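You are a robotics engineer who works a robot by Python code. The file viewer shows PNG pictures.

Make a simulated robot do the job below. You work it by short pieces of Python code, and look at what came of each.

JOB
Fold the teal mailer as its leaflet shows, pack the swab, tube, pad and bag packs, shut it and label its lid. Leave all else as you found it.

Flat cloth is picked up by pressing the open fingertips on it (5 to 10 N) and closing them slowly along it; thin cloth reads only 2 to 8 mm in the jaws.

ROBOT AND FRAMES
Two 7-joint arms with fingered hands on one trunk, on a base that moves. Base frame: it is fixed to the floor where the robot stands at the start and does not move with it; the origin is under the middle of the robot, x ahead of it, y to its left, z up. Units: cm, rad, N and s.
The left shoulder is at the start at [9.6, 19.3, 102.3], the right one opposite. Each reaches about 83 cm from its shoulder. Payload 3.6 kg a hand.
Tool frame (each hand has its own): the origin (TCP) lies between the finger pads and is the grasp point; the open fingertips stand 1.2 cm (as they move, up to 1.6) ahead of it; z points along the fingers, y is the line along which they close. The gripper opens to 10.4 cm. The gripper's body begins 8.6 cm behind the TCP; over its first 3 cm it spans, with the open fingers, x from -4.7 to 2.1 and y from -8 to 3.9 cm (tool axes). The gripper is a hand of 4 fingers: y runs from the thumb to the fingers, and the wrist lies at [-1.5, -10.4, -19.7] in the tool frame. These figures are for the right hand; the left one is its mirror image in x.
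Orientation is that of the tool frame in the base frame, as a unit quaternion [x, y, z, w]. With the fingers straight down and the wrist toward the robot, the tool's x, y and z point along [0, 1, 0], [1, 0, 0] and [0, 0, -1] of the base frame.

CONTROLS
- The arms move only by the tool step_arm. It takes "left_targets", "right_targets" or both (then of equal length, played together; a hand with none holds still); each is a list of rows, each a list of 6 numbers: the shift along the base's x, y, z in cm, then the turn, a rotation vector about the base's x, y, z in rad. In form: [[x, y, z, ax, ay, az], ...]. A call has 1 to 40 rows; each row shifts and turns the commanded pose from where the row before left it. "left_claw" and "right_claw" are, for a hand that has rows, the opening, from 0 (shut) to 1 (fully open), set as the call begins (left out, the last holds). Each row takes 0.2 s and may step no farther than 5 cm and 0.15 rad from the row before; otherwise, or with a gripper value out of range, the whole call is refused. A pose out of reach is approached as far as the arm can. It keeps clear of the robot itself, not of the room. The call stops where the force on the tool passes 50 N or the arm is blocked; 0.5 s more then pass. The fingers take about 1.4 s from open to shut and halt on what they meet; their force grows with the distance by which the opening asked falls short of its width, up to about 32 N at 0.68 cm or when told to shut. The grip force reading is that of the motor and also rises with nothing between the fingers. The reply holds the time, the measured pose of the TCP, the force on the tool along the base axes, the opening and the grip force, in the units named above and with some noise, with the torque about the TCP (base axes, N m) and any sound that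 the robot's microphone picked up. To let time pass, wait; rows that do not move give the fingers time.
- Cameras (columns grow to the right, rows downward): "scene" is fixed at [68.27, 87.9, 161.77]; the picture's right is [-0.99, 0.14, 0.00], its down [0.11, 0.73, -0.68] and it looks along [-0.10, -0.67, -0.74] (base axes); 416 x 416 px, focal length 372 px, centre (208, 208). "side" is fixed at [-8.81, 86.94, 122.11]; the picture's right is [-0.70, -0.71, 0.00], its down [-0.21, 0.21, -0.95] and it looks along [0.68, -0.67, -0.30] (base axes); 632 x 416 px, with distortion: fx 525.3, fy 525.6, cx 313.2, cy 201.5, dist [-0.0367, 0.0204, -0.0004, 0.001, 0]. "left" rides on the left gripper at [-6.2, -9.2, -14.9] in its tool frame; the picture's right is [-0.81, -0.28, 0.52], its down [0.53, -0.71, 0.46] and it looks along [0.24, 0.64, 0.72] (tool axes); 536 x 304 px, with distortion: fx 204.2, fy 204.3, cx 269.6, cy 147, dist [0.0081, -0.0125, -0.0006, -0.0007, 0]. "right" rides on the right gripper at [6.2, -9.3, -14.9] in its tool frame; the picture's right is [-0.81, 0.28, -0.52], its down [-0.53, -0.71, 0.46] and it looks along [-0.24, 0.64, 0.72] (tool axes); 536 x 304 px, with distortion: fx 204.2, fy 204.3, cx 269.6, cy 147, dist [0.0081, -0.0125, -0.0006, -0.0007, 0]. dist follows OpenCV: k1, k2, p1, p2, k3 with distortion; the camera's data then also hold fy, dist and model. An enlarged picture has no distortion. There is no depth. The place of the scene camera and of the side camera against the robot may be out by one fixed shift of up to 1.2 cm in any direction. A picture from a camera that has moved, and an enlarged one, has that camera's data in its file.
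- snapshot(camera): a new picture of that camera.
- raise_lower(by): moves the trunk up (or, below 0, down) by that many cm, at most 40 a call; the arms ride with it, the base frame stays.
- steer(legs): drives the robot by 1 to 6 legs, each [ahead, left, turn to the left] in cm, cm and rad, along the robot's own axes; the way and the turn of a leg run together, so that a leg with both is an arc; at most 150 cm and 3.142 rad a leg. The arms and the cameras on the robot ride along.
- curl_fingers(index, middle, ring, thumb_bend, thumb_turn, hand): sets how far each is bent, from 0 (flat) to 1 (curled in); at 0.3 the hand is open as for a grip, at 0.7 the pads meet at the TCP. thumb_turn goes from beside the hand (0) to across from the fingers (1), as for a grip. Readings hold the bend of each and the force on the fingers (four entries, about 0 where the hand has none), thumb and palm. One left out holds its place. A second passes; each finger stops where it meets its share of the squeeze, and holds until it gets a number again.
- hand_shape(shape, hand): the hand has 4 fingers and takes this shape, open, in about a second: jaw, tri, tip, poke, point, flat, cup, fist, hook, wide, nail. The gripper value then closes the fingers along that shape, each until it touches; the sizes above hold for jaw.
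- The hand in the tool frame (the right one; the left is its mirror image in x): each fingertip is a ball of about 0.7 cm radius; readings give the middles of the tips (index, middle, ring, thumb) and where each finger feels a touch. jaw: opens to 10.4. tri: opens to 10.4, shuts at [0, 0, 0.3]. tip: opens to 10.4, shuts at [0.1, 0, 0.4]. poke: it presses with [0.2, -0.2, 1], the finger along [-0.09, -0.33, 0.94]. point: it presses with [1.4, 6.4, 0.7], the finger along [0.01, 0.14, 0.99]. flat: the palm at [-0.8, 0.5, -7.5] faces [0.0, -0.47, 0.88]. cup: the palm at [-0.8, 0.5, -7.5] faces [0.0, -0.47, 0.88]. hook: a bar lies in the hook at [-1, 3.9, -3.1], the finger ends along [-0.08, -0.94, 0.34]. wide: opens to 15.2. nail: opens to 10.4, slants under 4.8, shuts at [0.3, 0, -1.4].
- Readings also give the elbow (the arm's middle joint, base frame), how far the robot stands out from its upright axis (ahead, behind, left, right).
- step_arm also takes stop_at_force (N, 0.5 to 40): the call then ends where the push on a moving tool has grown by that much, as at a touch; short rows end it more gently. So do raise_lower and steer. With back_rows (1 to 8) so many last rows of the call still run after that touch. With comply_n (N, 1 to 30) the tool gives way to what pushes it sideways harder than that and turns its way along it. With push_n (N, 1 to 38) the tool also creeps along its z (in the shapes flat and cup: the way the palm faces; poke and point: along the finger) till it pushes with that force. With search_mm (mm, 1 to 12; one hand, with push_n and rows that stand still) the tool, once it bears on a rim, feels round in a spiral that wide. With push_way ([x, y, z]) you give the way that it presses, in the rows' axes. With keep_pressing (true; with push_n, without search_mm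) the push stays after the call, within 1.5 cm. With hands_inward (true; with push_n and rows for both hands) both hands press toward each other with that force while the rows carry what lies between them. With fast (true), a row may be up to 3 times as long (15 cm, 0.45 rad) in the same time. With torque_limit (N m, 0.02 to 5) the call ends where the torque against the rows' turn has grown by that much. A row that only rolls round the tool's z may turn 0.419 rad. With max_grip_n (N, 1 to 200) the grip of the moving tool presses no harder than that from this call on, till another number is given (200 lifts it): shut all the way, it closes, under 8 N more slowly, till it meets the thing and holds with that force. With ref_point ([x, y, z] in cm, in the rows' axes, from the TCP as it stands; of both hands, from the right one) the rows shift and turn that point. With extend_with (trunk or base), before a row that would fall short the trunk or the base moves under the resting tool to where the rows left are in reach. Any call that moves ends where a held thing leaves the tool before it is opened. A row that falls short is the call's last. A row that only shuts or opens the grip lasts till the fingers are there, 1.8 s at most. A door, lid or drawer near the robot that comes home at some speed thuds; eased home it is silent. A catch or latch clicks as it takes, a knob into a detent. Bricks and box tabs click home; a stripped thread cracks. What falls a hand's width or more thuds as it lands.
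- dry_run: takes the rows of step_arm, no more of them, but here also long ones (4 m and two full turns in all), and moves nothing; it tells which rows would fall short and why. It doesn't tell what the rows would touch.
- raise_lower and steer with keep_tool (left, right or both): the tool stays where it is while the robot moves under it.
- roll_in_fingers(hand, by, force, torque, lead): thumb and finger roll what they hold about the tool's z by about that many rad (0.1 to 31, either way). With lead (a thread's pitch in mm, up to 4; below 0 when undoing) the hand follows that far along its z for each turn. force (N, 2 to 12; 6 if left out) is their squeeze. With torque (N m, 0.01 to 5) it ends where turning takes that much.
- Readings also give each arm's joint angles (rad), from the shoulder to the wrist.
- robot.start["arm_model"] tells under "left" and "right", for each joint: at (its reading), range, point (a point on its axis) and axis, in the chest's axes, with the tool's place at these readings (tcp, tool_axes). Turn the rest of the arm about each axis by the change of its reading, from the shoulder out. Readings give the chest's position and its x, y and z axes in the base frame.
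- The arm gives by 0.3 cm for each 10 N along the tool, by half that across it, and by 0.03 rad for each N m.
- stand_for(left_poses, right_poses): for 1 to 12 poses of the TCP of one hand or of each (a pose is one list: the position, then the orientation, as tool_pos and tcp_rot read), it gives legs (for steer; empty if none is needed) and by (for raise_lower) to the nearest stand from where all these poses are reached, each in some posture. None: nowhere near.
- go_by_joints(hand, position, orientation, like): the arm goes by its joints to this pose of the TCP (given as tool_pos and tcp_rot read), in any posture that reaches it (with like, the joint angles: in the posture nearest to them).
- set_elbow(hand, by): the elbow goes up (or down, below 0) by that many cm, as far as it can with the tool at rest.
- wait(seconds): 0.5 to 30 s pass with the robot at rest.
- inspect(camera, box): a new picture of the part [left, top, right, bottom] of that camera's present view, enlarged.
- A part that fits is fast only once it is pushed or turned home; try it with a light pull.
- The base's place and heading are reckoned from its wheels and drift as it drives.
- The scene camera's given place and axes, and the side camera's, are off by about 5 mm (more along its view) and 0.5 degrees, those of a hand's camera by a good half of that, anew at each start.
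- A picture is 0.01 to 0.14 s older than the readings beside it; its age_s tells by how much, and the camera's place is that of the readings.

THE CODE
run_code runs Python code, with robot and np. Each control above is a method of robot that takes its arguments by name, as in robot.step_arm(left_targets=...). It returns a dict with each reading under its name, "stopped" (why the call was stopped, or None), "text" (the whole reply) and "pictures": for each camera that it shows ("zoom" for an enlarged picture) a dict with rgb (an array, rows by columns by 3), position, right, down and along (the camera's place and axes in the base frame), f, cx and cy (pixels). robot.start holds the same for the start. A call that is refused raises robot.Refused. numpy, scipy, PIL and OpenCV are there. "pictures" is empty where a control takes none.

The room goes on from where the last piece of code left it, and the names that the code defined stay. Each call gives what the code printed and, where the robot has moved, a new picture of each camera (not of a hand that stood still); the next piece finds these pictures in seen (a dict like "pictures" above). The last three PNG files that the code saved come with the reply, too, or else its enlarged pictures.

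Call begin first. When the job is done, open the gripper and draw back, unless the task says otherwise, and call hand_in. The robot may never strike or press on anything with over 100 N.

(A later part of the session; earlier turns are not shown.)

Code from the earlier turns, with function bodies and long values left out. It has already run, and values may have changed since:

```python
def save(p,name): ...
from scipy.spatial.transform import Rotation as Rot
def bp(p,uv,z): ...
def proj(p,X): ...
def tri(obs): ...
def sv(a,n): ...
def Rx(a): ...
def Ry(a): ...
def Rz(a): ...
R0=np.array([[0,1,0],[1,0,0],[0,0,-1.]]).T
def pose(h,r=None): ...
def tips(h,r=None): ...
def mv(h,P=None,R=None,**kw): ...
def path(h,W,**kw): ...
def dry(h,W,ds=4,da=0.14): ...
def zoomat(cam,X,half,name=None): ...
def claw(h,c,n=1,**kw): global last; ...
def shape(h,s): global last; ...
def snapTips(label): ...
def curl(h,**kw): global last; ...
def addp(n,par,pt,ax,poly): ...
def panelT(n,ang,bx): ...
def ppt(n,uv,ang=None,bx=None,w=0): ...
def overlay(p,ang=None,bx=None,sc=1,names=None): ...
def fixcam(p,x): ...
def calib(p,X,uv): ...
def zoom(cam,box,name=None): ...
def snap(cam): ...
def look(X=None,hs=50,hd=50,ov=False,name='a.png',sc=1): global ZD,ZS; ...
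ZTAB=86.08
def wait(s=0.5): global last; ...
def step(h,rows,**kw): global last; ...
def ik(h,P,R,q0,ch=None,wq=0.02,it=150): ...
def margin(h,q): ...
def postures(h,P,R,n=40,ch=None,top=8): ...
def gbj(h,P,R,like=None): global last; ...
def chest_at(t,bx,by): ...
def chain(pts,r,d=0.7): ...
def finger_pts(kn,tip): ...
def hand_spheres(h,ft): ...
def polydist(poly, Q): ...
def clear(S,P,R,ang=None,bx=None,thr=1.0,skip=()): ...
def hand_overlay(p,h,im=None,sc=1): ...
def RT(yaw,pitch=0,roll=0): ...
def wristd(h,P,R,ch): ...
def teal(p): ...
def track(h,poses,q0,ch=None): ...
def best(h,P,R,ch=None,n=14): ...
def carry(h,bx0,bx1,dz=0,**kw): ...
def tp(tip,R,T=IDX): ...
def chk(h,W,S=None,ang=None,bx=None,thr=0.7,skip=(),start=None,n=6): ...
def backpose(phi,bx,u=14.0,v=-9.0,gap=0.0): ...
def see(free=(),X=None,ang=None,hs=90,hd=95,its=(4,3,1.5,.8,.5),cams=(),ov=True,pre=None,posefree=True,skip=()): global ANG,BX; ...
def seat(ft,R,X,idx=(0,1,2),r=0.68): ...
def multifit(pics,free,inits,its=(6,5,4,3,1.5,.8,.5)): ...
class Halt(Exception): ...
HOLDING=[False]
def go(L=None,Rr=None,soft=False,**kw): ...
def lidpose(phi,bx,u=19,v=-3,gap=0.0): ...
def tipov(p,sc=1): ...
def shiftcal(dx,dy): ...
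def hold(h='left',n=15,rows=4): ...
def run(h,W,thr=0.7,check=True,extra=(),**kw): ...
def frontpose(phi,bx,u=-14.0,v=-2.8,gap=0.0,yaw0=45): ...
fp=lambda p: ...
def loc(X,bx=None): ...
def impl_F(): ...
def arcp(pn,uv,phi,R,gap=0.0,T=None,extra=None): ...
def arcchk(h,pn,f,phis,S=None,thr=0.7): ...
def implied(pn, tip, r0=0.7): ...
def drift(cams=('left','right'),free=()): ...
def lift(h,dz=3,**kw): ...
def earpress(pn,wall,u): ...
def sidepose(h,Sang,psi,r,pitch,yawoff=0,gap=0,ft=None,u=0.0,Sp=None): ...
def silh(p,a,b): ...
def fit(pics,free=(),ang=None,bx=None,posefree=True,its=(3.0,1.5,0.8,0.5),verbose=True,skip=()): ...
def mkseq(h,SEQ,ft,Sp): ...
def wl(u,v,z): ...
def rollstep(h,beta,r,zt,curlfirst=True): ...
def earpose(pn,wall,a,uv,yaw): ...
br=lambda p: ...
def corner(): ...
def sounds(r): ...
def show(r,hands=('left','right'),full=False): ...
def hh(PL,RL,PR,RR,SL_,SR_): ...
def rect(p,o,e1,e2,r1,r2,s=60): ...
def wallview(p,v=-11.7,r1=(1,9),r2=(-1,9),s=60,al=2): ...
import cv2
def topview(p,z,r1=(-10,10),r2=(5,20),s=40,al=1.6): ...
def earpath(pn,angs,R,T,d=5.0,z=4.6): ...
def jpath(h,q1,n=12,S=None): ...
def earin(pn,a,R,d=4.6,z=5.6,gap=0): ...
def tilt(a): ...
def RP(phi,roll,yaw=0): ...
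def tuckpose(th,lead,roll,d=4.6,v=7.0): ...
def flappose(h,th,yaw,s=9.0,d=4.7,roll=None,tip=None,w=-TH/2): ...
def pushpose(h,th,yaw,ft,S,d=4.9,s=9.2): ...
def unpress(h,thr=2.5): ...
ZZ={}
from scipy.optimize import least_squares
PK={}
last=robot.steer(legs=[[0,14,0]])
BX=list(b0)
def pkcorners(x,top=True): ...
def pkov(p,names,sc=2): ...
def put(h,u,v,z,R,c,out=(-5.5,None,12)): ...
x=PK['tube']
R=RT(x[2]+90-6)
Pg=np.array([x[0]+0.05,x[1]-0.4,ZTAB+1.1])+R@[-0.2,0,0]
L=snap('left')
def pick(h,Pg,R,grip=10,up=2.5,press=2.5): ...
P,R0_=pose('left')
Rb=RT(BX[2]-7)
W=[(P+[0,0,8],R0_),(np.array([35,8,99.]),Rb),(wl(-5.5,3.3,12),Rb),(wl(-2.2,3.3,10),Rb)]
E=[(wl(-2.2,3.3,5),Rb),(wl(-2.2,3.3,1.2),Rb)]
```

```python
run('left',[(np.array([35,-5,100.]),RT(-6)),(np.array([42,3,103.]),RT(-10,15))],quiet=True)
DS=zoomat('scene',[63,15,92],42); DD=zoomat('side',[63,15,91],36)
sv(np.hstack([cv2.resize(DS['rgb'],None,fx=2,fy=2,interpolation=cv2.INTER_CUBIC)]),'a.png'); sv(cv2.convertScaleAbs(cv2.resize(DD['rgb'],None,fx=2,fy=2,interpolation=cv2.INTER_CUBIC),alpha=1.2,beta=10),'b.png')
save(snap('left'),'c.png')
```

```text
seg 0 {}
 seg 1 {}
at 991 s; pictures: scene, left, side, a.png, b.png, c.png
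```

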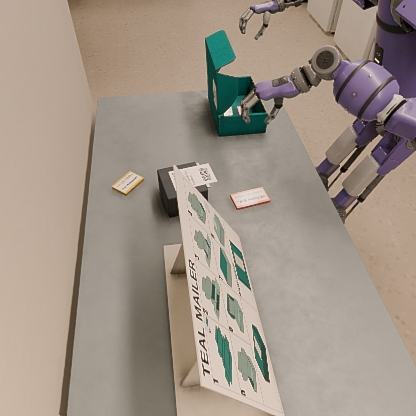

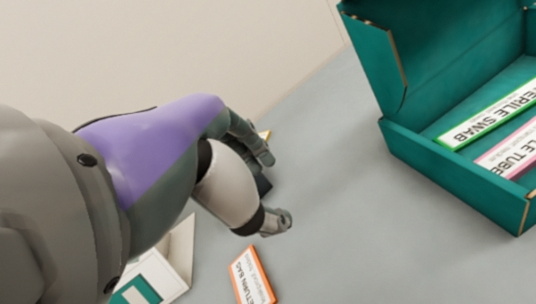

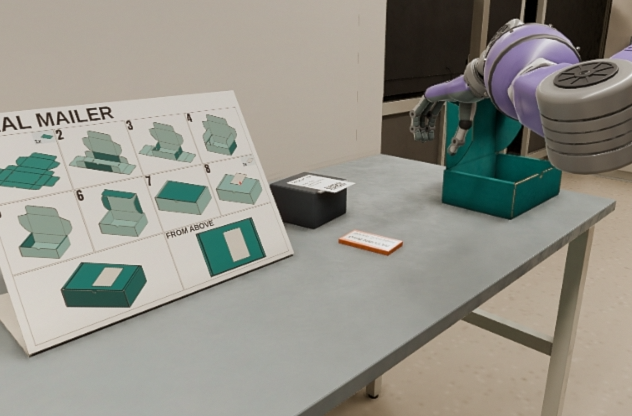

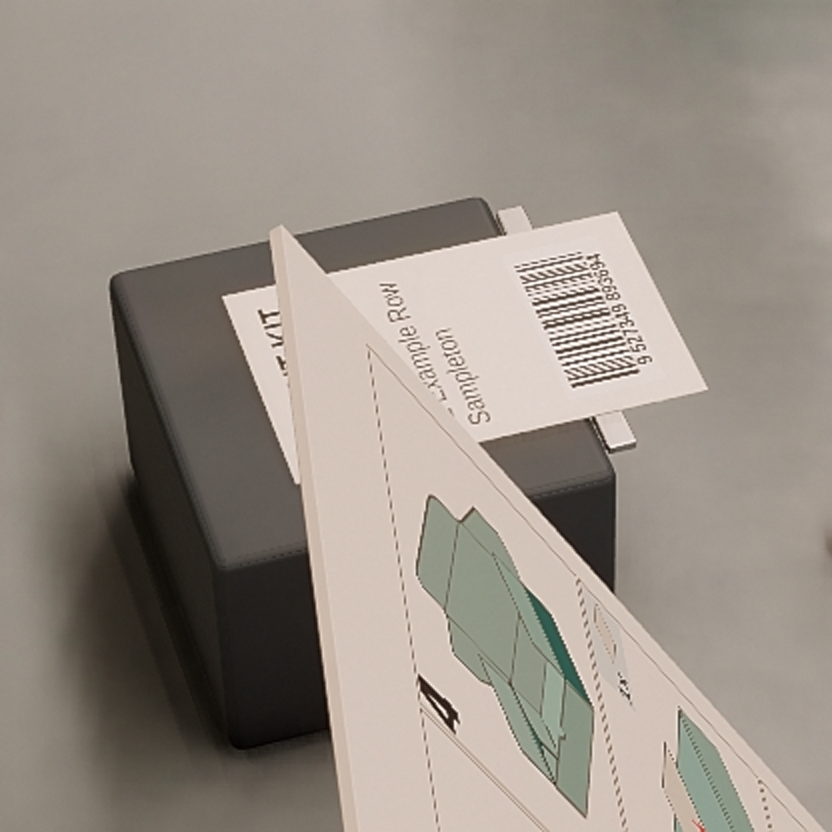

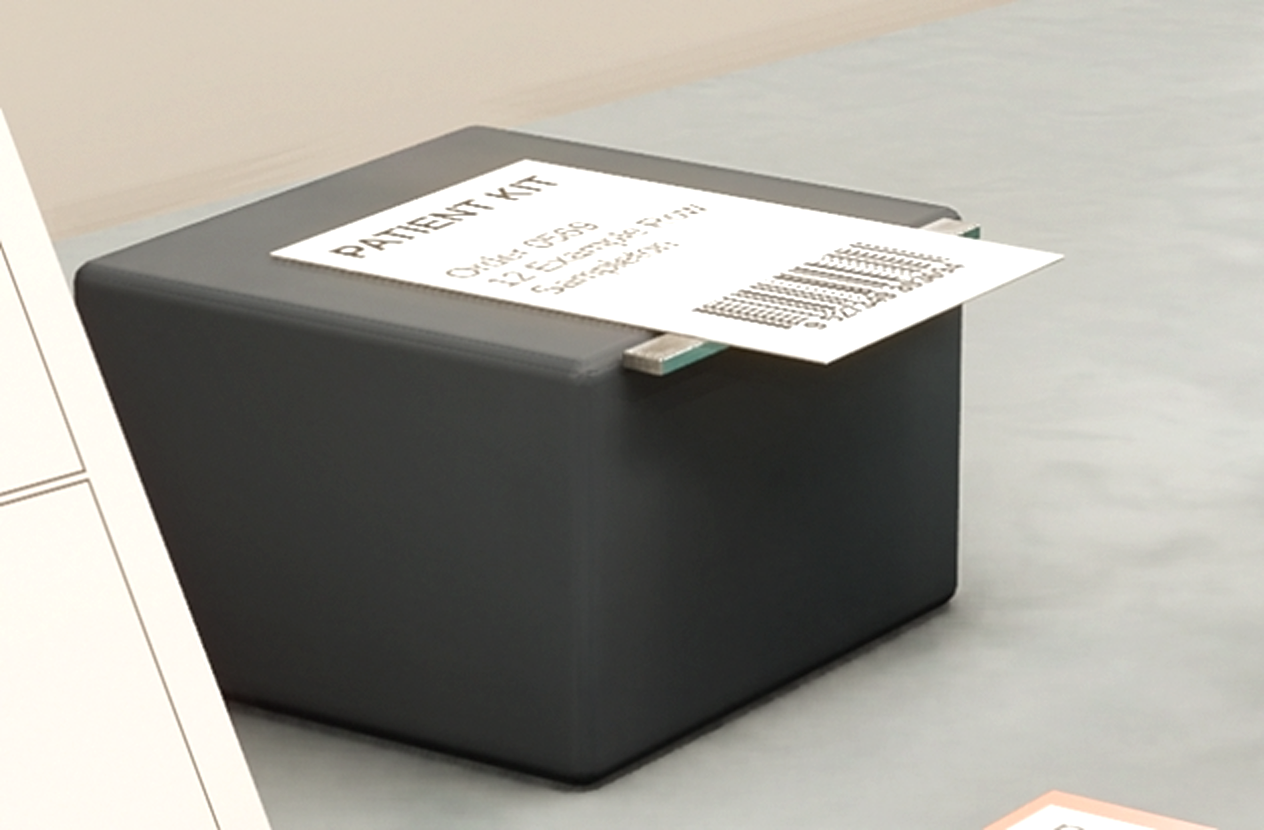

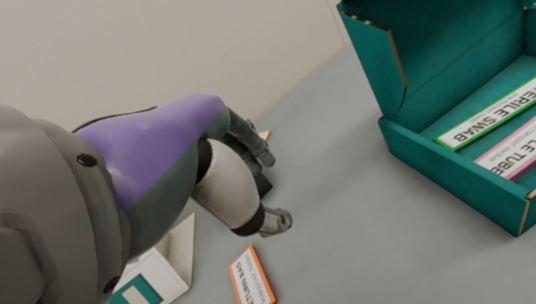

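```python
f=lambda a:(a[0]/2-0.25,a[1]/2-0.25)
PTS={'lab_far_right':((223,296),(527,159)),'lab_near_right':((618,211),(1065,255)),'lab_near_left':((708,389),(828,363)),
'disp_far_right':((110,272),(478,124)),'disp_near_right':((486,196),(962,207)),'disp_far_left':((218,568),(74,270)),'disp_near_left':((616,478),(588,376)),'bar_left':((636,442),(663,363)),'bar_right':((522,205),(980,226))}
DP={}
for n,(a,b) in PTS.items(): X,e=tri([(DS,f(a)),(DD,f(b))]); DP[n]=X; print(n,np.round(X,2),e)
zl=np.mean([DP[k][2] for k in DP if k.startswith('lab')]); print('far left',bp(DD,f((271,253)),zl))
def boxdist(W,c,yaw,half):
    Lc=np.abs((W[:,:3]-c)@Rz(yaw))-half; return (np.linalg.norm(np.maximum(Lc,0),axis=1)+np.minimum(Lc.max(1),0)-W[:,3]).min()
Cd=np.array([DP[k] for k in DP if k.startswith('disp')]); cd=Cd.mean(0); e=(DP['disp_far_right']+DP['disp_far_left']-DP['disp_near_right']-DP['disp_near_left'])/2; yd=np.degrees(np.arctan2(e[1],e[0])); print(cd,yd,np.linalg.norm(e),np.linalg.norm(DP['disp_far_right']-DP['disp_far_left']))
x=PK['pad']
def padR(lean,yaw=x[2]-90,pitch=0): return Rz(yaw)@Rx(lean)@Ry(-pitch)@R0
for lean in (0,15,25,35):
    R=padR(lean); P=np.array([x[0],x[1],ZTAB+1.1]); w=P+R@[1.5,-10.4,-19.7]
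    q=list(Rot.from_matrix(R).as_quat())
    print(lean,np.round(w,1),np.round(P+R@[-6.2,-9.2,-14.9],1),robot.stand_for(left_poses=[[float(v) for v in list(P)+q]])['text'][:200])
```

```text
lab_far_right [67.69 11.83 93.64] [0.04, 0.04]
lab_near_right [56.4   9.86 93.66] [0.02, 0.02]
lab_near_left [55.07 17.3  93.58] [0.03, 0.03]
disp_far_right [70.71 10.17 93.44] [0.05, 0.05]
disp_near_right [59.98  8.54 93.55] [0.06, 0.06]
disp_far_left [68.62 21.89 93.37] [0.05, 0.05]
disp_near_left [57.97 19.97 93.29] [0.07, 0.07]
bar_left [57.28 18.9  93.45] [0.04, 0.04]
bar_right [59.03  9.09 93.52] [0.02, 0.02]
far left [66.41 19.25 93.63]
[64.32 15.14 93.42] 9.43351581494588 10.841449944011135 11.905023336760612
0 [ 72.8  15.1 106.9] [ 68.6   8.6 102.1] legs: [[30.0, 15.0, 0.0]]
by: 0.0
15 [ 69.4  11.3 106.6] [ 66.2   5.9 100. ] legs: [[22.5, 15.0, 0.0]]
by: -10.0
25 [ 67.2   8.8 105.7] [64.8  4.3 98.1] legs: [[15.0, 7.5, 0.0]]
by: -30.0
35 [ 65.1   6.5 104.2] [63.7  3.  95.8] legs: [[15.0, 7.5, 0.0]]
by: -20.0
at 991 s; pictures: scene, side
```

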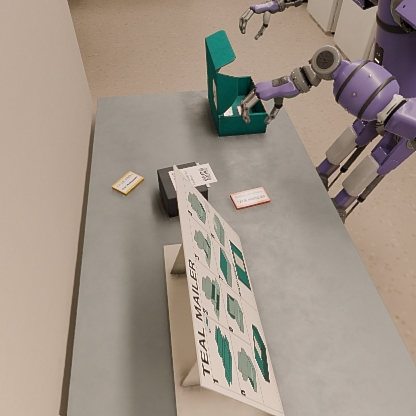

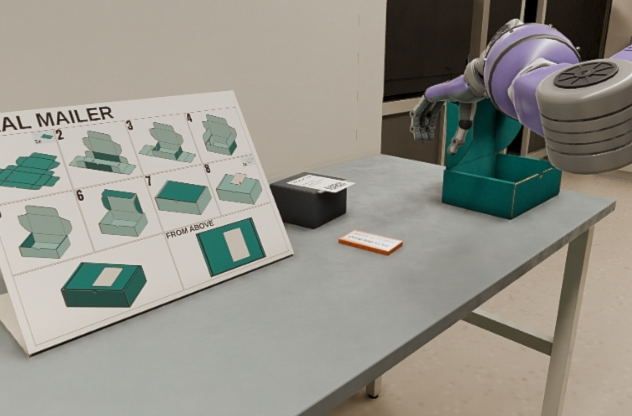

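```python
DISP=[(np.array([64.32,15.14,(ZTAB+93.6)/2]),9.7,np.array([5.7,6.2,(93.6-ZTAB)/2])),(np.array([58.0,14.0,93.5]),9.9,np.array([2.6,5.1,0.2]))]
def dclear(S,P,R):
    out=[]
    for k,s in S.items():
        W=np.c_[s[:,:3]@R.T+P,s[:,3]]; out.append((round(min(boxdist(W,*b) for b in DISP),1),k))
    return sorted(out)[:2]
PL,RL=pose('left'); PRr,RRr=pose('right')
go(L=[(PL+[0,0,12],RL)],Rr=[(PRr+[0,0,12],RRr)],quiet=True)
last=robot.raise_lower(by=-14); show(last); print(last['chest position'],last['left_joint angles'])
shape('left','flat'); wait(0.5); FTL=np.array(last['left_fingertips']); SFL=hand_spheres('left',FTL)
def flatpose(xy,yaw,z,pitch=13):
    R=RT(yaw,pitch); return (np.array([xy[0],xy[1],z+0.7])-R@FTL[1],R)
zt=ZTAB+0.75
WD=[flatpose((62,2.2),-2,zt+4),flatpose((76,2.2),-2,zt+3),flatpose((79.8,6.4),13,zt+2.5),flatpose((79.8,6.4),13,zt),flatpose((78.5,1.6),-2,zt),flatpose((65,1.3),-4,zt),flatpose((55,1.3),-8,zt),flatpose((46,1.5),-20,zt)]
cur=pose('left')
for w in WD:
    ds_=[dclear(SFL,cur[0]+(w[0]-cur[0])*t,Rot.from_rotvec(Rot.from_matrix(w[1]@cur[1].T).as_rotvec()*t).as_matrix()@cur[1])[0] for t in (0.33,0.66,1)]; cur=w; print(ds_)
chk('left',WD,thr=3.0,skip=())
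print(dry('left',WD)[:400])
```

```text
l pos [42.19, 2.83, 100.93] F [0.1, -0.1, -0.9] w 4.32 ff [0.0, 0.0, 0.0, 0.1, 0.0, 0.0]
r pos [30.0, -57.32, 97.99] F [-0.4, 0.8, -0.1] w 4.3 ff [0.0, 0.1, 0.0, 0.1, 0.1, 0.0]
[0.57, -17.27, 112.16] [1.321, 0.99, -0.344, 2.433, 0.927, -1.613, 0.768]
[(np.float64(7.9), 'ring'), (np.float64(4.3), 'ring'), (np.float64(2.7), 'ring')]
[(np.float64(2.6), 'ring'), (np.float64(2.4), 'palm'), (np.float64(2.2), 'palm')]
[(np.float64(2.2), 'palm'), (np.float64(2.4), 'palm'), (np.float64(2.1), 'palm')]
[(np.float64(2.1), 'palm'), (np.float64(2.0), 'palm'), (np.float64(2.0), 'palm')]
[(np.float64(2.1), 'palm'), (np.float64(2.1), 'palm'), (np.float64(2.1), 'palm')]
[(np.float64(2.0), 'palm'), (np.float64(2.6), 'palm'), (np.float64(3.4), 'ring')]
[(np.float64(3.5), 'ring'), (np.float64(4.2), 'ring'), (np.float64(6.3), 'ring')]
[(np.float64(8.0), 'ring'), (np.float64(9.8), 'ring'), (np.float64(12.0), 'ring')]
 seg 0 {}
 seg 1 {}
 seg 2 {}
 seg 3 {'index-TABLE': 0.9, 'middle-TABLE': 0.8, 'ring-TABLE': 0.9, 'thumb-TABLE': 2.3}
 seg 4 {'index-TABLE': 0.9, 'middle-TABLE': 0.8, 'ring-TABLE': 0.9, 'thumb-TABLE': 2.3}
 seg 5 {'index-TABLE': 0.9, 'middle-TABLE': 0.8, 'ring-TABLE': 0.9, 'thumb-TABLE': 2.3}
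 seg 6 {'index-TABLE': 0.9, 'middle-TABLE': 0.8, 'ring-TABLE': 0.9, 'thumb-TABLE': 2.3}
 seg 7 {'index-TABLE': 0.9, 'middle-TABLE': 0.8, 'ring-TABLE': 0.9, 'thumb-TABLE': 2.3}
every row is in reach
left fingertips at the last pose, as now bent (base frame): [[44.3, -0.3, 87.6], [46.0, 1.5, 87.5], [45.9, 3.9, 87.7], [39.1, -1.5, 89.0]]
at 996 s; pictures: scene, right, left, side
```

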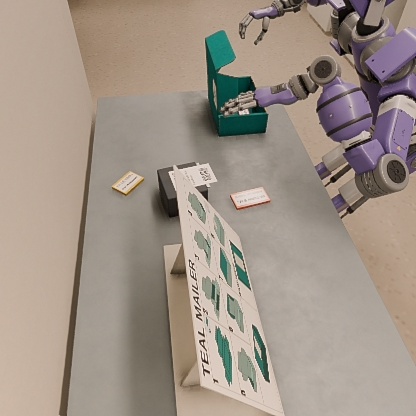

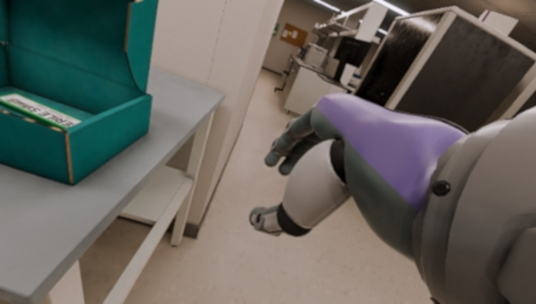

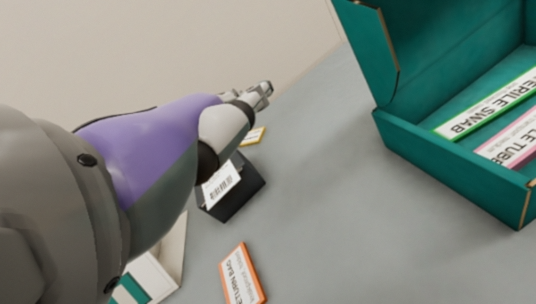

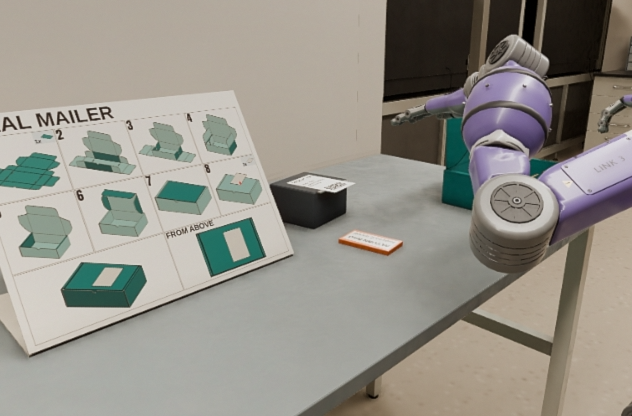

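```python
print(last['left_elbow'])
last=robot.set_elbow(hand='left',by=14); print(last['left_elbow'],last['left_joint angles'])
run('left',WD[:1],extra=WD[1:],stop_at_force=5); print(last['left_elbow'],last['left_joint angles'])
run('left',WD[1:3],extra=WD[3:],stop_at_force=5); print(last['left_elbow'],last['left_joint angles'],tips('left'))
look([70,4,90],hs=60,hd=60)
```

```text
[16.73, 27.59, 99.99]
[12.76, 31.59, 113.72] [2.37, 1.321, -1.566, 2.433, 1.023, -1.169, 1.07]
 seg 0 {}
l pos [52.07, 1.72, 87.15] F [0.4, 0.0, -0.2] w 0.02 ff [0.1, 0.0, 0.0, 0.0, 0.0, 0.1]
[21.01, 27.04, 109.5] [2.093, 1.011, -1.752, 2.061, 0.585, -1.042, 1.353]
 seg 0 {}
 seg 1 {}
l pos [70.5, 2.71, 85.65] F [-0.4, -0.3, -0.2] w 0.02 ff [0.0, 0.0, 0.0, 0.0, 0.0, 0.0]
[30.89, 14.36, 108.08] [2.026, 0.497, -1.696, 1.08, 0.773, -0.876, 1.187] [[79.41  3.53 90.1 ]
 [79.88  5.89 89.93]
 [78.43  7.87 90.1 ]
 [75.75 -0.18 91.53]]
at 1014 s; pictures: scene, left, side, a.png
```

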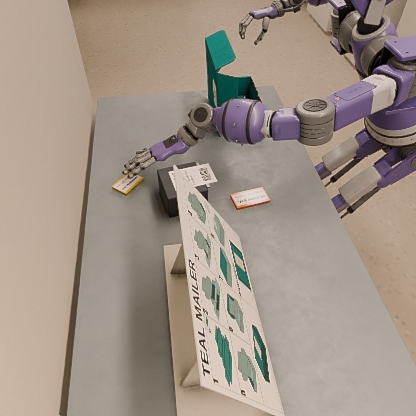

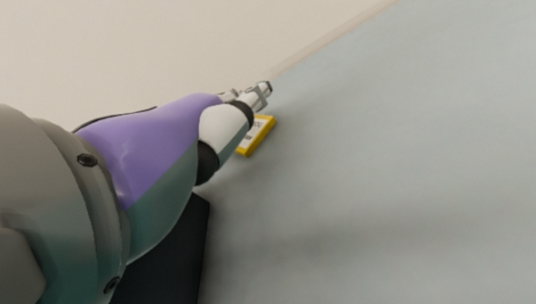

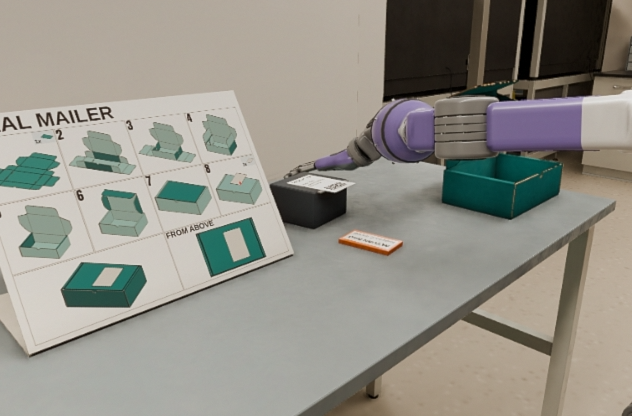

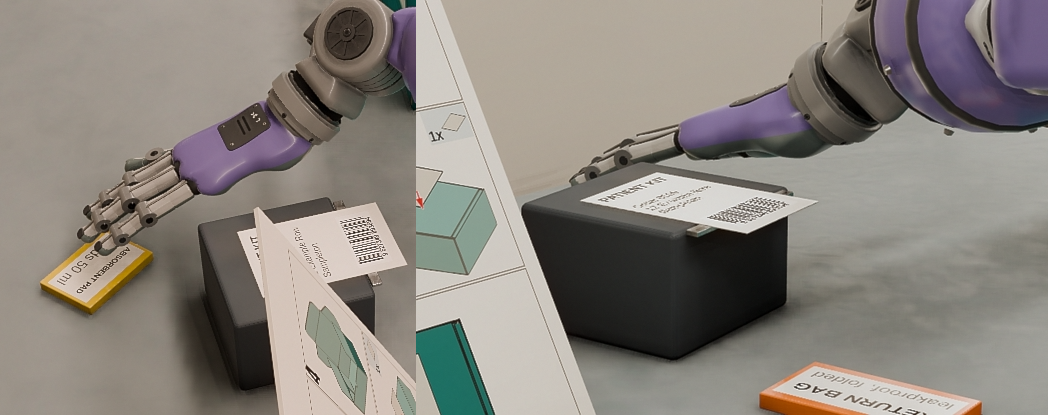

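```python
w=WD[3]; mv('left',w[0]+[0,0.3,0.7],w[1],ds=0.8,stop_at_force=3,quiet=True)
r=step('left',[[0,0,-0.2,0,0,0]]*7,stop_at_force=2.0); show(r,['left']); print(tips('left')[:,2]-ZTAB)
P,R=pose('left')
def drag(w,n=3,ds=0.7):
    P,R=pose('left'); tgt=(np.array([w[0][0],w[0][1],P[2]]),w[1])
    return path('left',[tgt],ds=ds,da=0.04,push_n=n,push_way=[0,0,-1])
step('left',[[0]*6]*2,push_n=3,push_way=[0,0,-1],keep_pressing=True)
drag(WD[4]); print(tips('left'))
look([74,3,88],hs=45,hd=60)
```

```text
STOPPED: stopped in row 7 (left hand): the force on the tool changed by as much as was asked; the commanded pose now lies on the row's line, as far along as the tool got
l pos [70.49, 3.73, 82.94] F [-0.1, -0.4, 2.0] w 0.02 ff [0.1, 1.2, 0.1, 0.0, 0.1, 0.0]
  >> left_touch: [-, [1.09, 10.56, -1.43], -, -]
   ## ["stopped in row 7 (left hand): the force on the tool changed by as much as was asked; the commanded pose now lies on the row's line, as far along as the tool got"]
[1.51 1.34 1.43 2.75]
l pos [68.68, 0.97, 82.95] F [-0.1, 0.7, 4.7] w 9.6 ff [0.4, 3.3, 0.5, 0.0, 0.0, 0.1]
  >> left_touch: [[-1.18, 9.5, -1.93], [1.13, 10.67, -1.57], [3.35, 9.68, -1.71], -]
[[77.46 -0.46 87.51]
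 [78.82  1.75 87.39]
 [77.74  3.92 87.43]
 [72.99 -3.17 88.84]]
at 1019 s; pictures: scene, left, side, a.png
```

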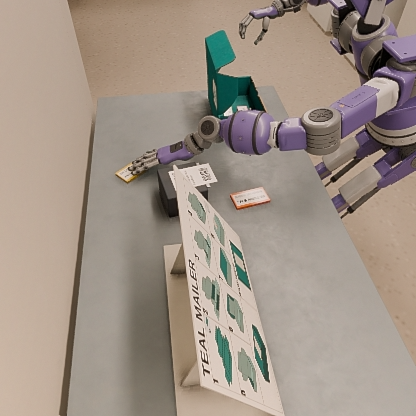

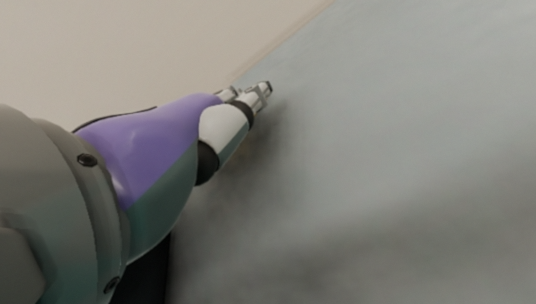

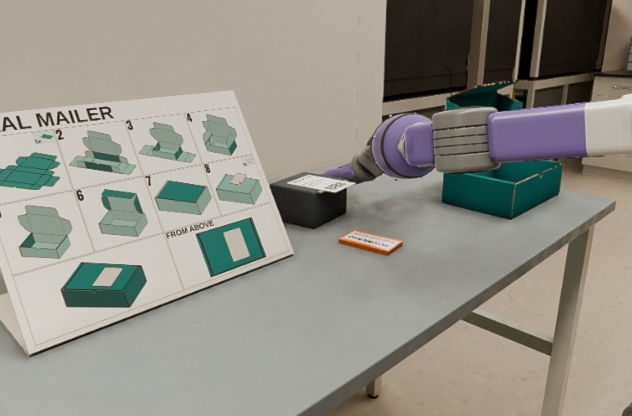

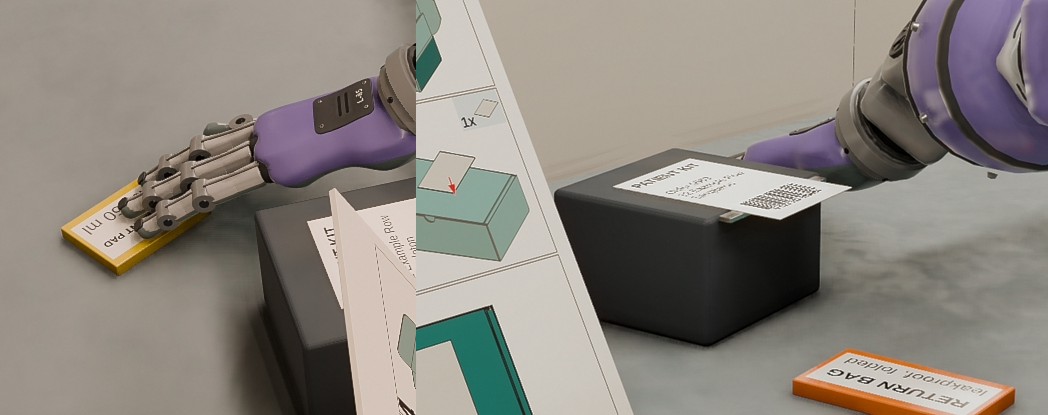

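```python
c=bp(ZS,(119,263),ZTAB+0.75); print(c,bp(ZS,(62,226),ZTAB+0.75))
assert c[1]<7.6
drag(WD[5],ds=1.2); look([64,3,88],hs=45,hd=60,name='b.png')
drag(WD[6],ds=1.2); drag(WD[7],ds=1.2); print(last['left_elbow'],last['left_joint angles'])
for i in range(2): step('left',[[0,0,0.8,0,0,0]]*2)
P,R=pose('left'); mv('left',P+[0,0,8],R,quiet=True)
look([45,2,88],hs=40,hd=50)
```

```text
[79.66  6.58 86.83] [83.27  2.58 86.83]
l pos [55.07, 0.81, 83.06] F [0.9, 0.4, 4.2] w 0.0 ff [0.1, 3.8, 0.0, 0.0, 0.0, 0.0]
  >> left_touch: [-, [1.0, 10.45, -1.58], -, -]
l pos [45.12, 1.71, 83.18] F [1.1, -0.2, 3.1] w 0.0 ff [0.0, 3.3, 0.0, 0.1, 0.0, 0.0]
  >> left_touch: [-, [0.98, 10.39, -1.37], -, -]
l pos [36.38, 4.08, 83.2] F [0.3, 0.1, 3.2] w 0.0 ff [0.0, 3.1, 0.0, 0.1, 0.0, 0.1]
  >> left_touch: [-, [1.12, 10.55, -1.36], -, -]
[7.08, 32.67, 108.99] [1.7, 1.484, -1.642, 2.473, 0.332, -0.747, 1.157]
l pos [36.44, 4.03, 86.19] F [-0.4, 0.4, -0.3] w 0.0 ff [0.1, 0.0, 0.1, 0.0, 0.0, 0.0]
  >> left hand out of reach, approached as far as the arm can: row 1 (row 1: joint 4 at its end (1 is at the shoulder); short by 2.7 cm and 0.0 rad)
Traceback (most recent call last):
  File "code165", line 6, in <module>
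    P,R=pose('left'); mv('left',P+[0,0,8],R,quiet=True)
                      ~~^^^^^^^^^^^^^^^^^^^^^^^^^^^^^^^
  File "code9", line 36, in mv
    return go(**{('L' if h=='left' else 'Rr'):[(P,R)]},**kw)
  File "code47", line 29, in go
    return _go(L,Rr,**kw)
  File "code47", line 22, in go
    if bad or (r['stopped'] and not SOFT[0]): raise Halt(r['stopped'] or 'short')
                                              ^^^^^^^^^^^^^^^^^^^^^^^^^^^^^^^^^^^
Halt: short
at 1029 s; pictures: scene, left, side, b.png
```

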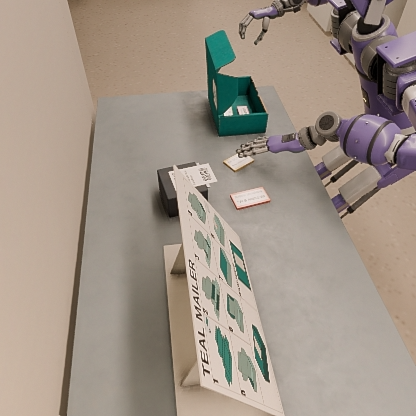

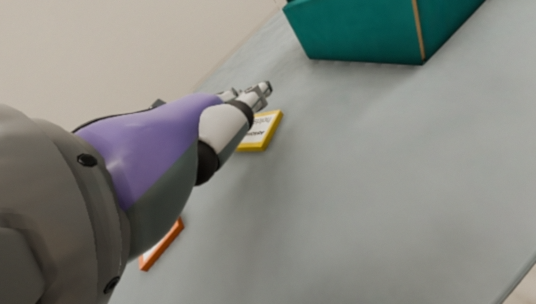

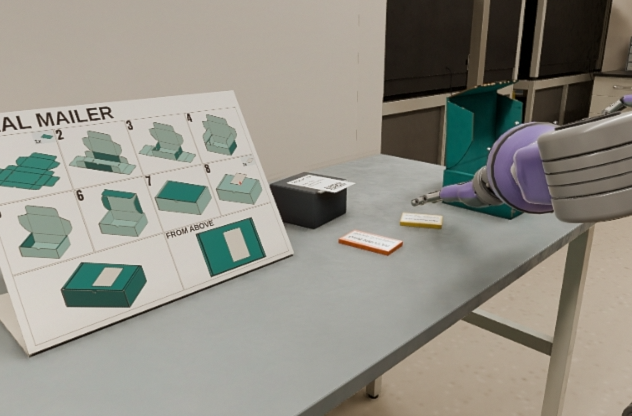

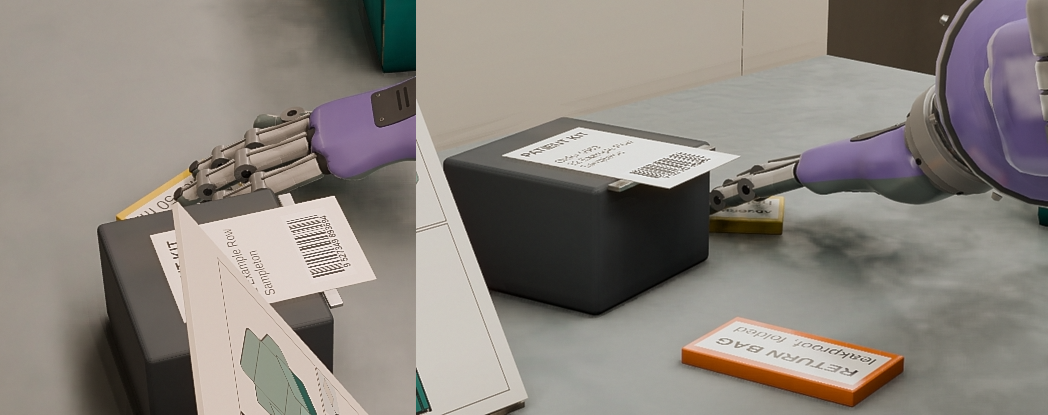

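```python
last=robot.raise_lower(by=14.5); show(last); print(last['chest position'],last['left_joint angles'])
shape('left','tri'); claw('left',0.75,2); print(last['left_fingertips'])
ZZ['pad','scene']=a=zoomat('scene',[46,2,87],24); ZZ['pad','side']=b=zoomat('side',[46,2,87],24)
sv(np.hstack([a['rgb'][:412],b['rgb'][:412]]),'a.png')
```

```text
l pos [36.45, 4.02, 100.66] F [0.3, -0.2, -1.0] w 0.0 ff [0.0, 0.0, 0.1, 0.0, 0.0, 0.0]
r pos [29.84, -57.26, 112.13] F [-1.0, 0.7, -0.1] w 4.3 ff [0.0, 0.0, 0.1, 0.1, 0.0, 0.1]
[-3.9, -17.24, 127.25] [0.991, 1.379, -0.998, 2.36, 0.628, -0.813, 0.881]
[[-0.93, 4.57, 0.38], [0.85, 4.65, 0.43], [2.5, -0.65, -5.54], [-0.04, -4.69, 0.3]]
at 1033 s; pictures: scene, right, left, side, a.png
```

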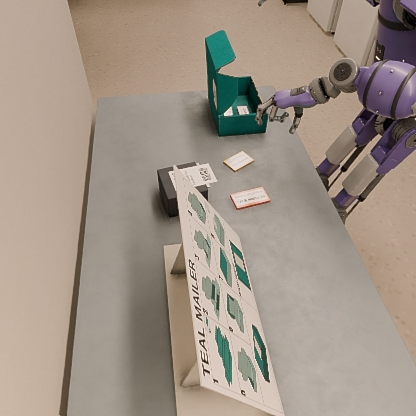

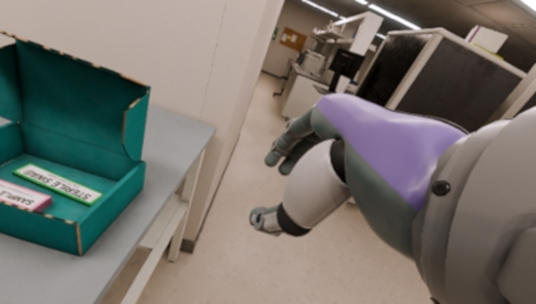

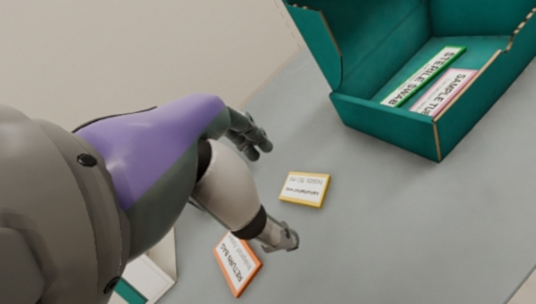

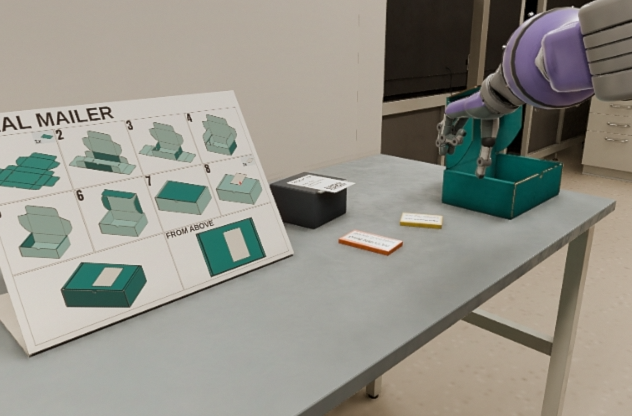

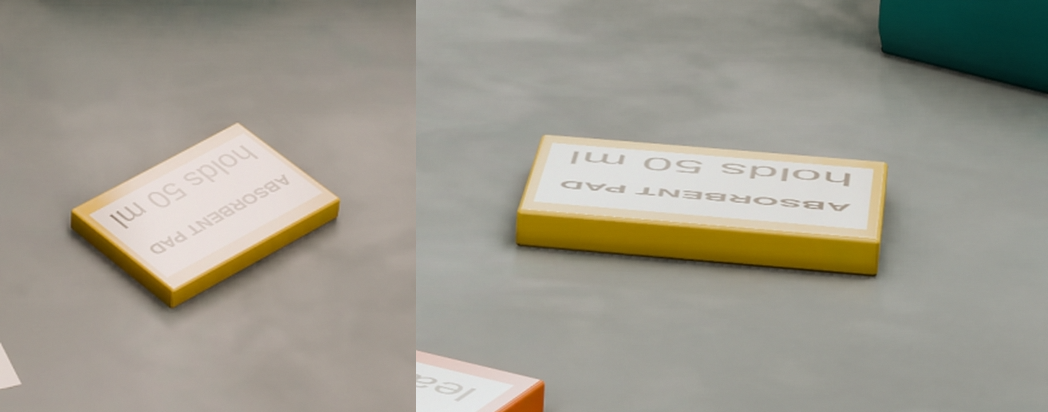

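```python
def fitpk(n,ob):
    C=np.array([bp(ZZ[n,'scene'],uv,87.0) for uv in ob['scene'][0]]); c=C.mean(0)
    e1=C[1]-C[0]+C[2]-C[3]; e2=C[3]-C[0]+C[2]-C[1]
    x0=[c[0],c[1],np.degrees(np.arctan2(e1[1],e1[0])),np.linalg.norm(e1)/2,np.linalg.norm(e2)/2,0.8]; sgn=np.sign(np.cross(e1,e2)[2])
    cor=lambda x,top: np.array([np.array([x[0],x[1],ZTAB+(x[5] if top else 0)])+Rz(x[2])@[a*x[3]/2,sgn*b*x[4]/2,0] for a,b in ((-1,-1),(1,-1),(1,1),(-1,1))])
    def res(x):
        o=[]
        for cam,(tp_,bt) in ob.items():
            p=ZZ[n,cam]; U=proj(p,cor(x,1)); V=proj(p,cor(x,0)); sc=np.linalg.norm(np.array(p['position'])-[x[0],x[1],87])/p['f']
            for i in range(4):
                o+=list((U[i]-tp_[i])*sc)
                if bt[i]: o+=list((V[i]-bt[i])*sc)
        return o
    s=least_squares(res,x0); x=s.x
    if x[3]<x[4]: x=np.array([x[0],x[1],x[2]+90,x[4],x[3],x[5]])
    x[2]=(x[2]+90)%180-90; PK[n]=x; print(n,np.round(x,2),'rms',round(np.sqrt(np.mean(s.fun**2)),2))
fitpk('pad',{'scene':([(238,123),(339,199),(173,291),(71,211)],[None,(338,216),(173,307),(72,228)]),'side':([(470,161),(463,239),(102,211),(127,135)],[None,(460,275),(101,245),None])})
x=PK['pad']; R=RT(x[2]-90,-1.2); Pg=np.array([x[0]+0.05,x[1]-0.3,ZTAB+1.1])
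Rb=RT(BX[2],-1.2)
run('left',[(Pg+[-2,2,10],R),(Pg+[0,0,3.5],R)],extra=[(Pg,R),(Pg+[0,0,10],R),(np.array([37,-6,98.]),RT(-25)),(wl(-5,-1,11),Rb),(wl(1,-5,10),Rb),(wl(1,-5,2),Rb)],quiet=True)
L=snap('left'); sv(pkov(L,['pad','bag']),'b.png')
pick('left',Pg,R,grip=6,up=1.5,press=3)
w0=last['left_width']; wait(3.0); show(last,['left'])
look([x[0],x[1],89],hs=30,hd=36)
```

```text
pad [45.64  2.2  30.33  7.95  5.41  0.85] rms 0.04
 seg 0 {}
 seg 1 {}
tips z-table [0.75 0.7  6.77 1.01]
l pos [45.79, 1.94, 87.27] F [-0.5, -0.1, 2.7] w 4.98 ff [3.9, 3.3, 0.0, 0.0, 5.6, 0.0]
  >> left_touch: [[-0.97, 2.8, 0.59], [0.85, 2.74, 0.52], -, [0.03, -2.82, 0.32]]
tips z-table [0.76 0.78 7.68 0.9 ]
l pos [45.87, 1.82, 88.61] F [0.5, 0.9, -0.1] w 4.99 ff [2.8, 2.8, 0.1, 0.0, 5.5, 0.0]
  >> left_touch: [[-0.98, 2.56, 0.36], [0.89, 2.61, 0.39], -, [-0.02, -2.9, 0.56]]
mean [-0.06, 0.51, 0.17]
l pos [45.86, 1.82, 88.59] F [-0.5, 0.0, -0.4] w 4.98 ff [2.9, 2.7, 0.0, 0.0, 5.5, 0.0]
  >> left_touch: [[-0.81, 2.63, 0.42], [0.91, 2.6, 0.45], -, [0.01, -2.95, 0.41]]
at 1046 s; pictures: scene, left, side, b.png, a.png
```

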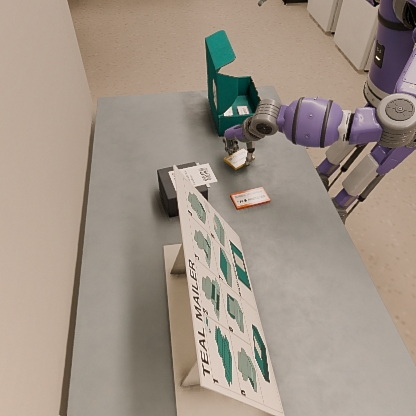

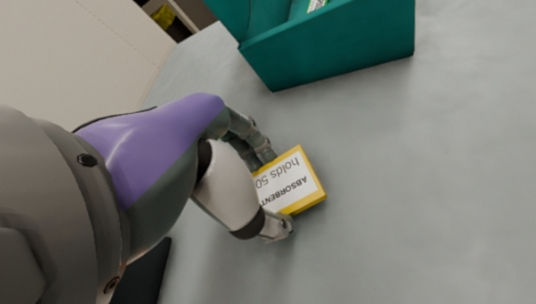

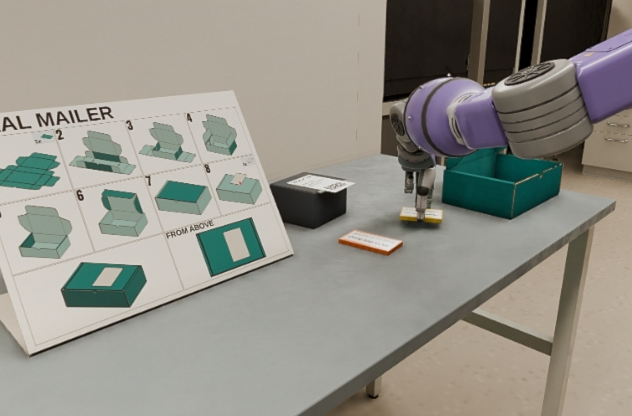

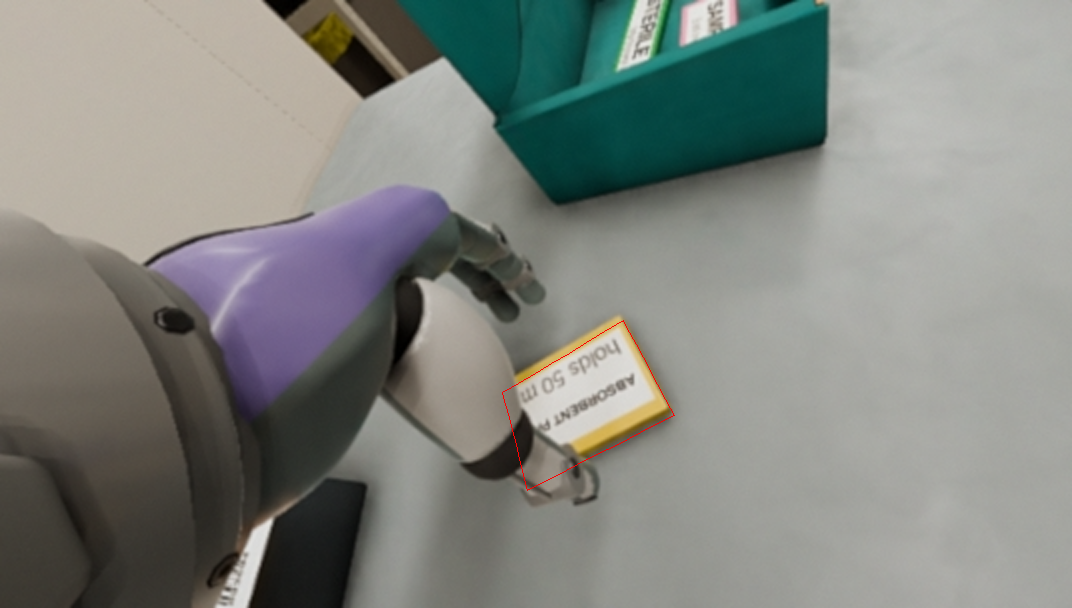

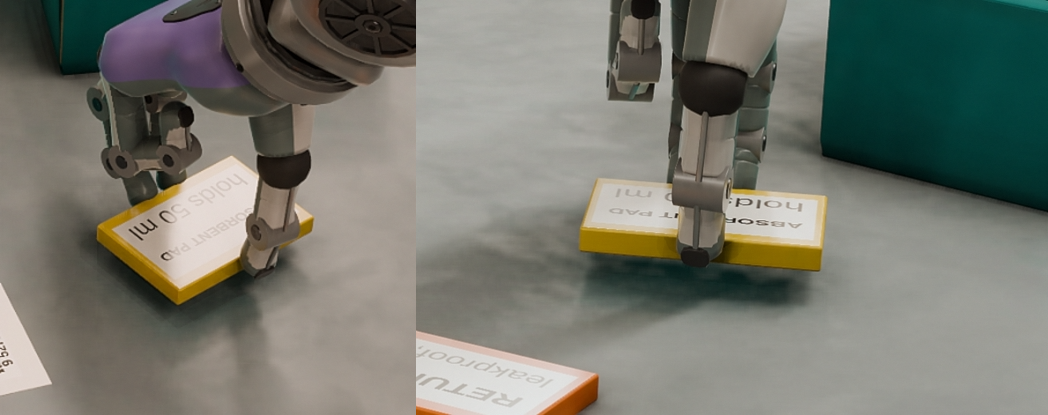

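```python
Rb=RT(BX[2],-1.2); Rp_=RT(BX[2],-14)
W=[(Pg+[-3,0,10],R),(np.array([36,-6,98.]),RT(-20)),(wl(-5.5,-2,11.5),Rb),(wl(-2.6,-6.7,10.5),Rp_)]
E=[(wl(-2.6,-6.7,5),Rp_),(wl(-2.6,-6.7,2.0),Rp_)]
chk('left',W+E,thr=1.2)
run('left',W,check=False,extra=E,ds=2.5)
pics=see(free=('lid',),X=[BX[0]+2,BX[1],96],its=(2,1,.6),hs=60,hd=75); print(last['left_joint angles'])
```

```text
seg 0 {}
 seg 1 {}
 seg 2 {}
 seg 3 {}
 seg 4 {'thumb-F': -0.0}
 seg 5 {'thumb-F': -0.3, 'index-floor': 0.2, 'index-TABLE': 0.5, 'middle-floor': 0.1, 'middle-TABLE': 0.4, 'thenar-F': 0.6}
l pos [38.76, -30.42, 97.06] F [0.1, -1.2, -0.7] w 4.95 ff [2.8, 2.7, 0.0, 0.0, 5.0, 0.1]
  >> left_touch: [[-0.82, 2.61, 0.38], [0.95, 2.65, 0.36], -, [-0.03, -2.86, 0.45]]
fit bx [ 41.55 -23.79   0.03] {'lid': 1.1} n [237, 244] med 0.09
[1.374, -0.031, -1.258, 1.503, 0.646, -1.74, 1.297]
at 1051 s; pictures: scene, left, side, a.png
```

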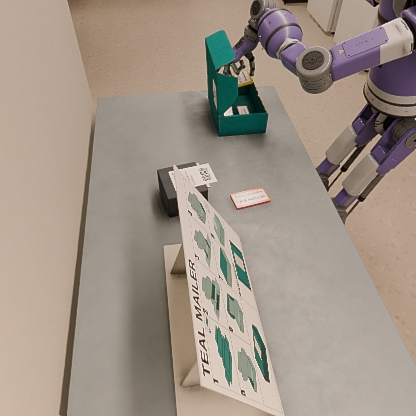

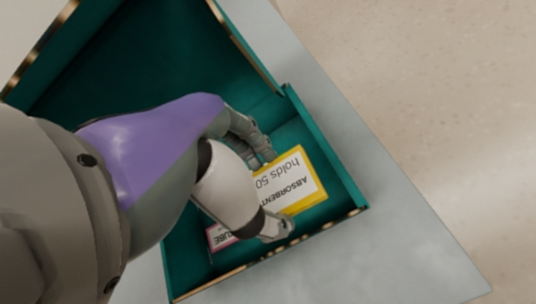

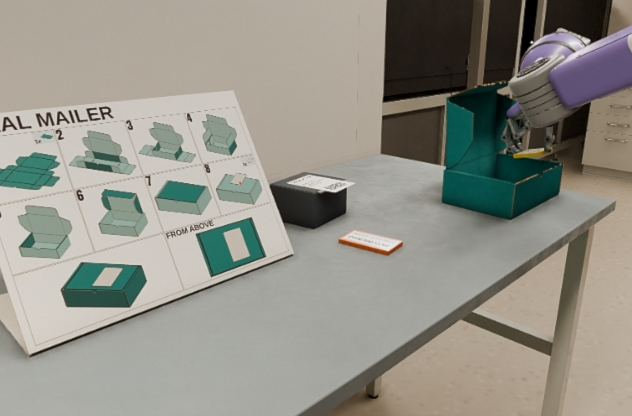

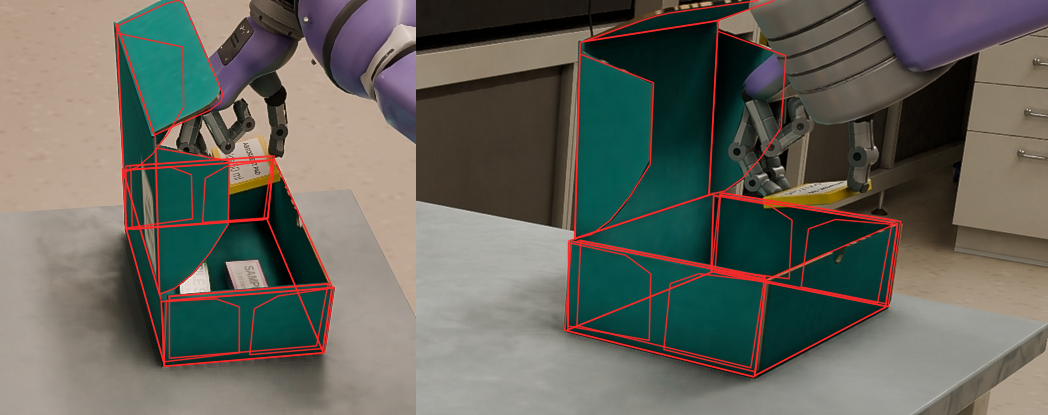

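```python
put('left',-2.5,-6.8,2.3,Rp_,0.6,out=(-5.5,-2,12.5))
mv('left',wl(-6,4,13),RT(-15),quiet=True)
pics=see(free=('lid',),X=[BX[0]+2,BX[1],96],its=(2,1,.6),hs=60,hd=75)
sv(np.hstack([topview(snap('left'),0.8,r1=(-9,9),r2=(-13,13),s=25),topview(snap('right'),0.8,r1=(-9,9),r2=(-13,13),s=25)]),'b.png')
```

```text
STOPPED: stopped in row 4 (left hand): the force on the tool changed by as much as was asked; the commanded pose now lies on the row's line, as far along as the tool got
l pos [39.03, -30.56, 89.15] F [0.0, -0.4, 0.3] w 4.94 ff [3.6, 2.6, 0.0, 0.1, 5.0, 0.1]
  >> left_touch: [[-0.72, 2.72, 0.62], [0.83, 2.67, 0.34], -, [-0.04, -2.91, 0.54]]
   ## ["stopped in row 4 (left hand): the force on the tool changed by as much as was asked; the commanded pose now lies on the row's line, as far along as the tool got"]
[-2.52 -6.77  2.79]
l pos [39.1, -30.62, 89.29] F [-1.0, 1.0, 2.0] w 6.19 ff [1.8, 0.1, 0.1, 0.1, 0.0, 0.0]
  >> left_touch: [[-0.95, 4.11, 1.2], -, -, -]
fit bx [ 41.55 -23.8    0.03] {'lid': 1.2} n [244, 226] med 0.09
at 1064 s; pictures: scene, left, side, a.png, b.png
```

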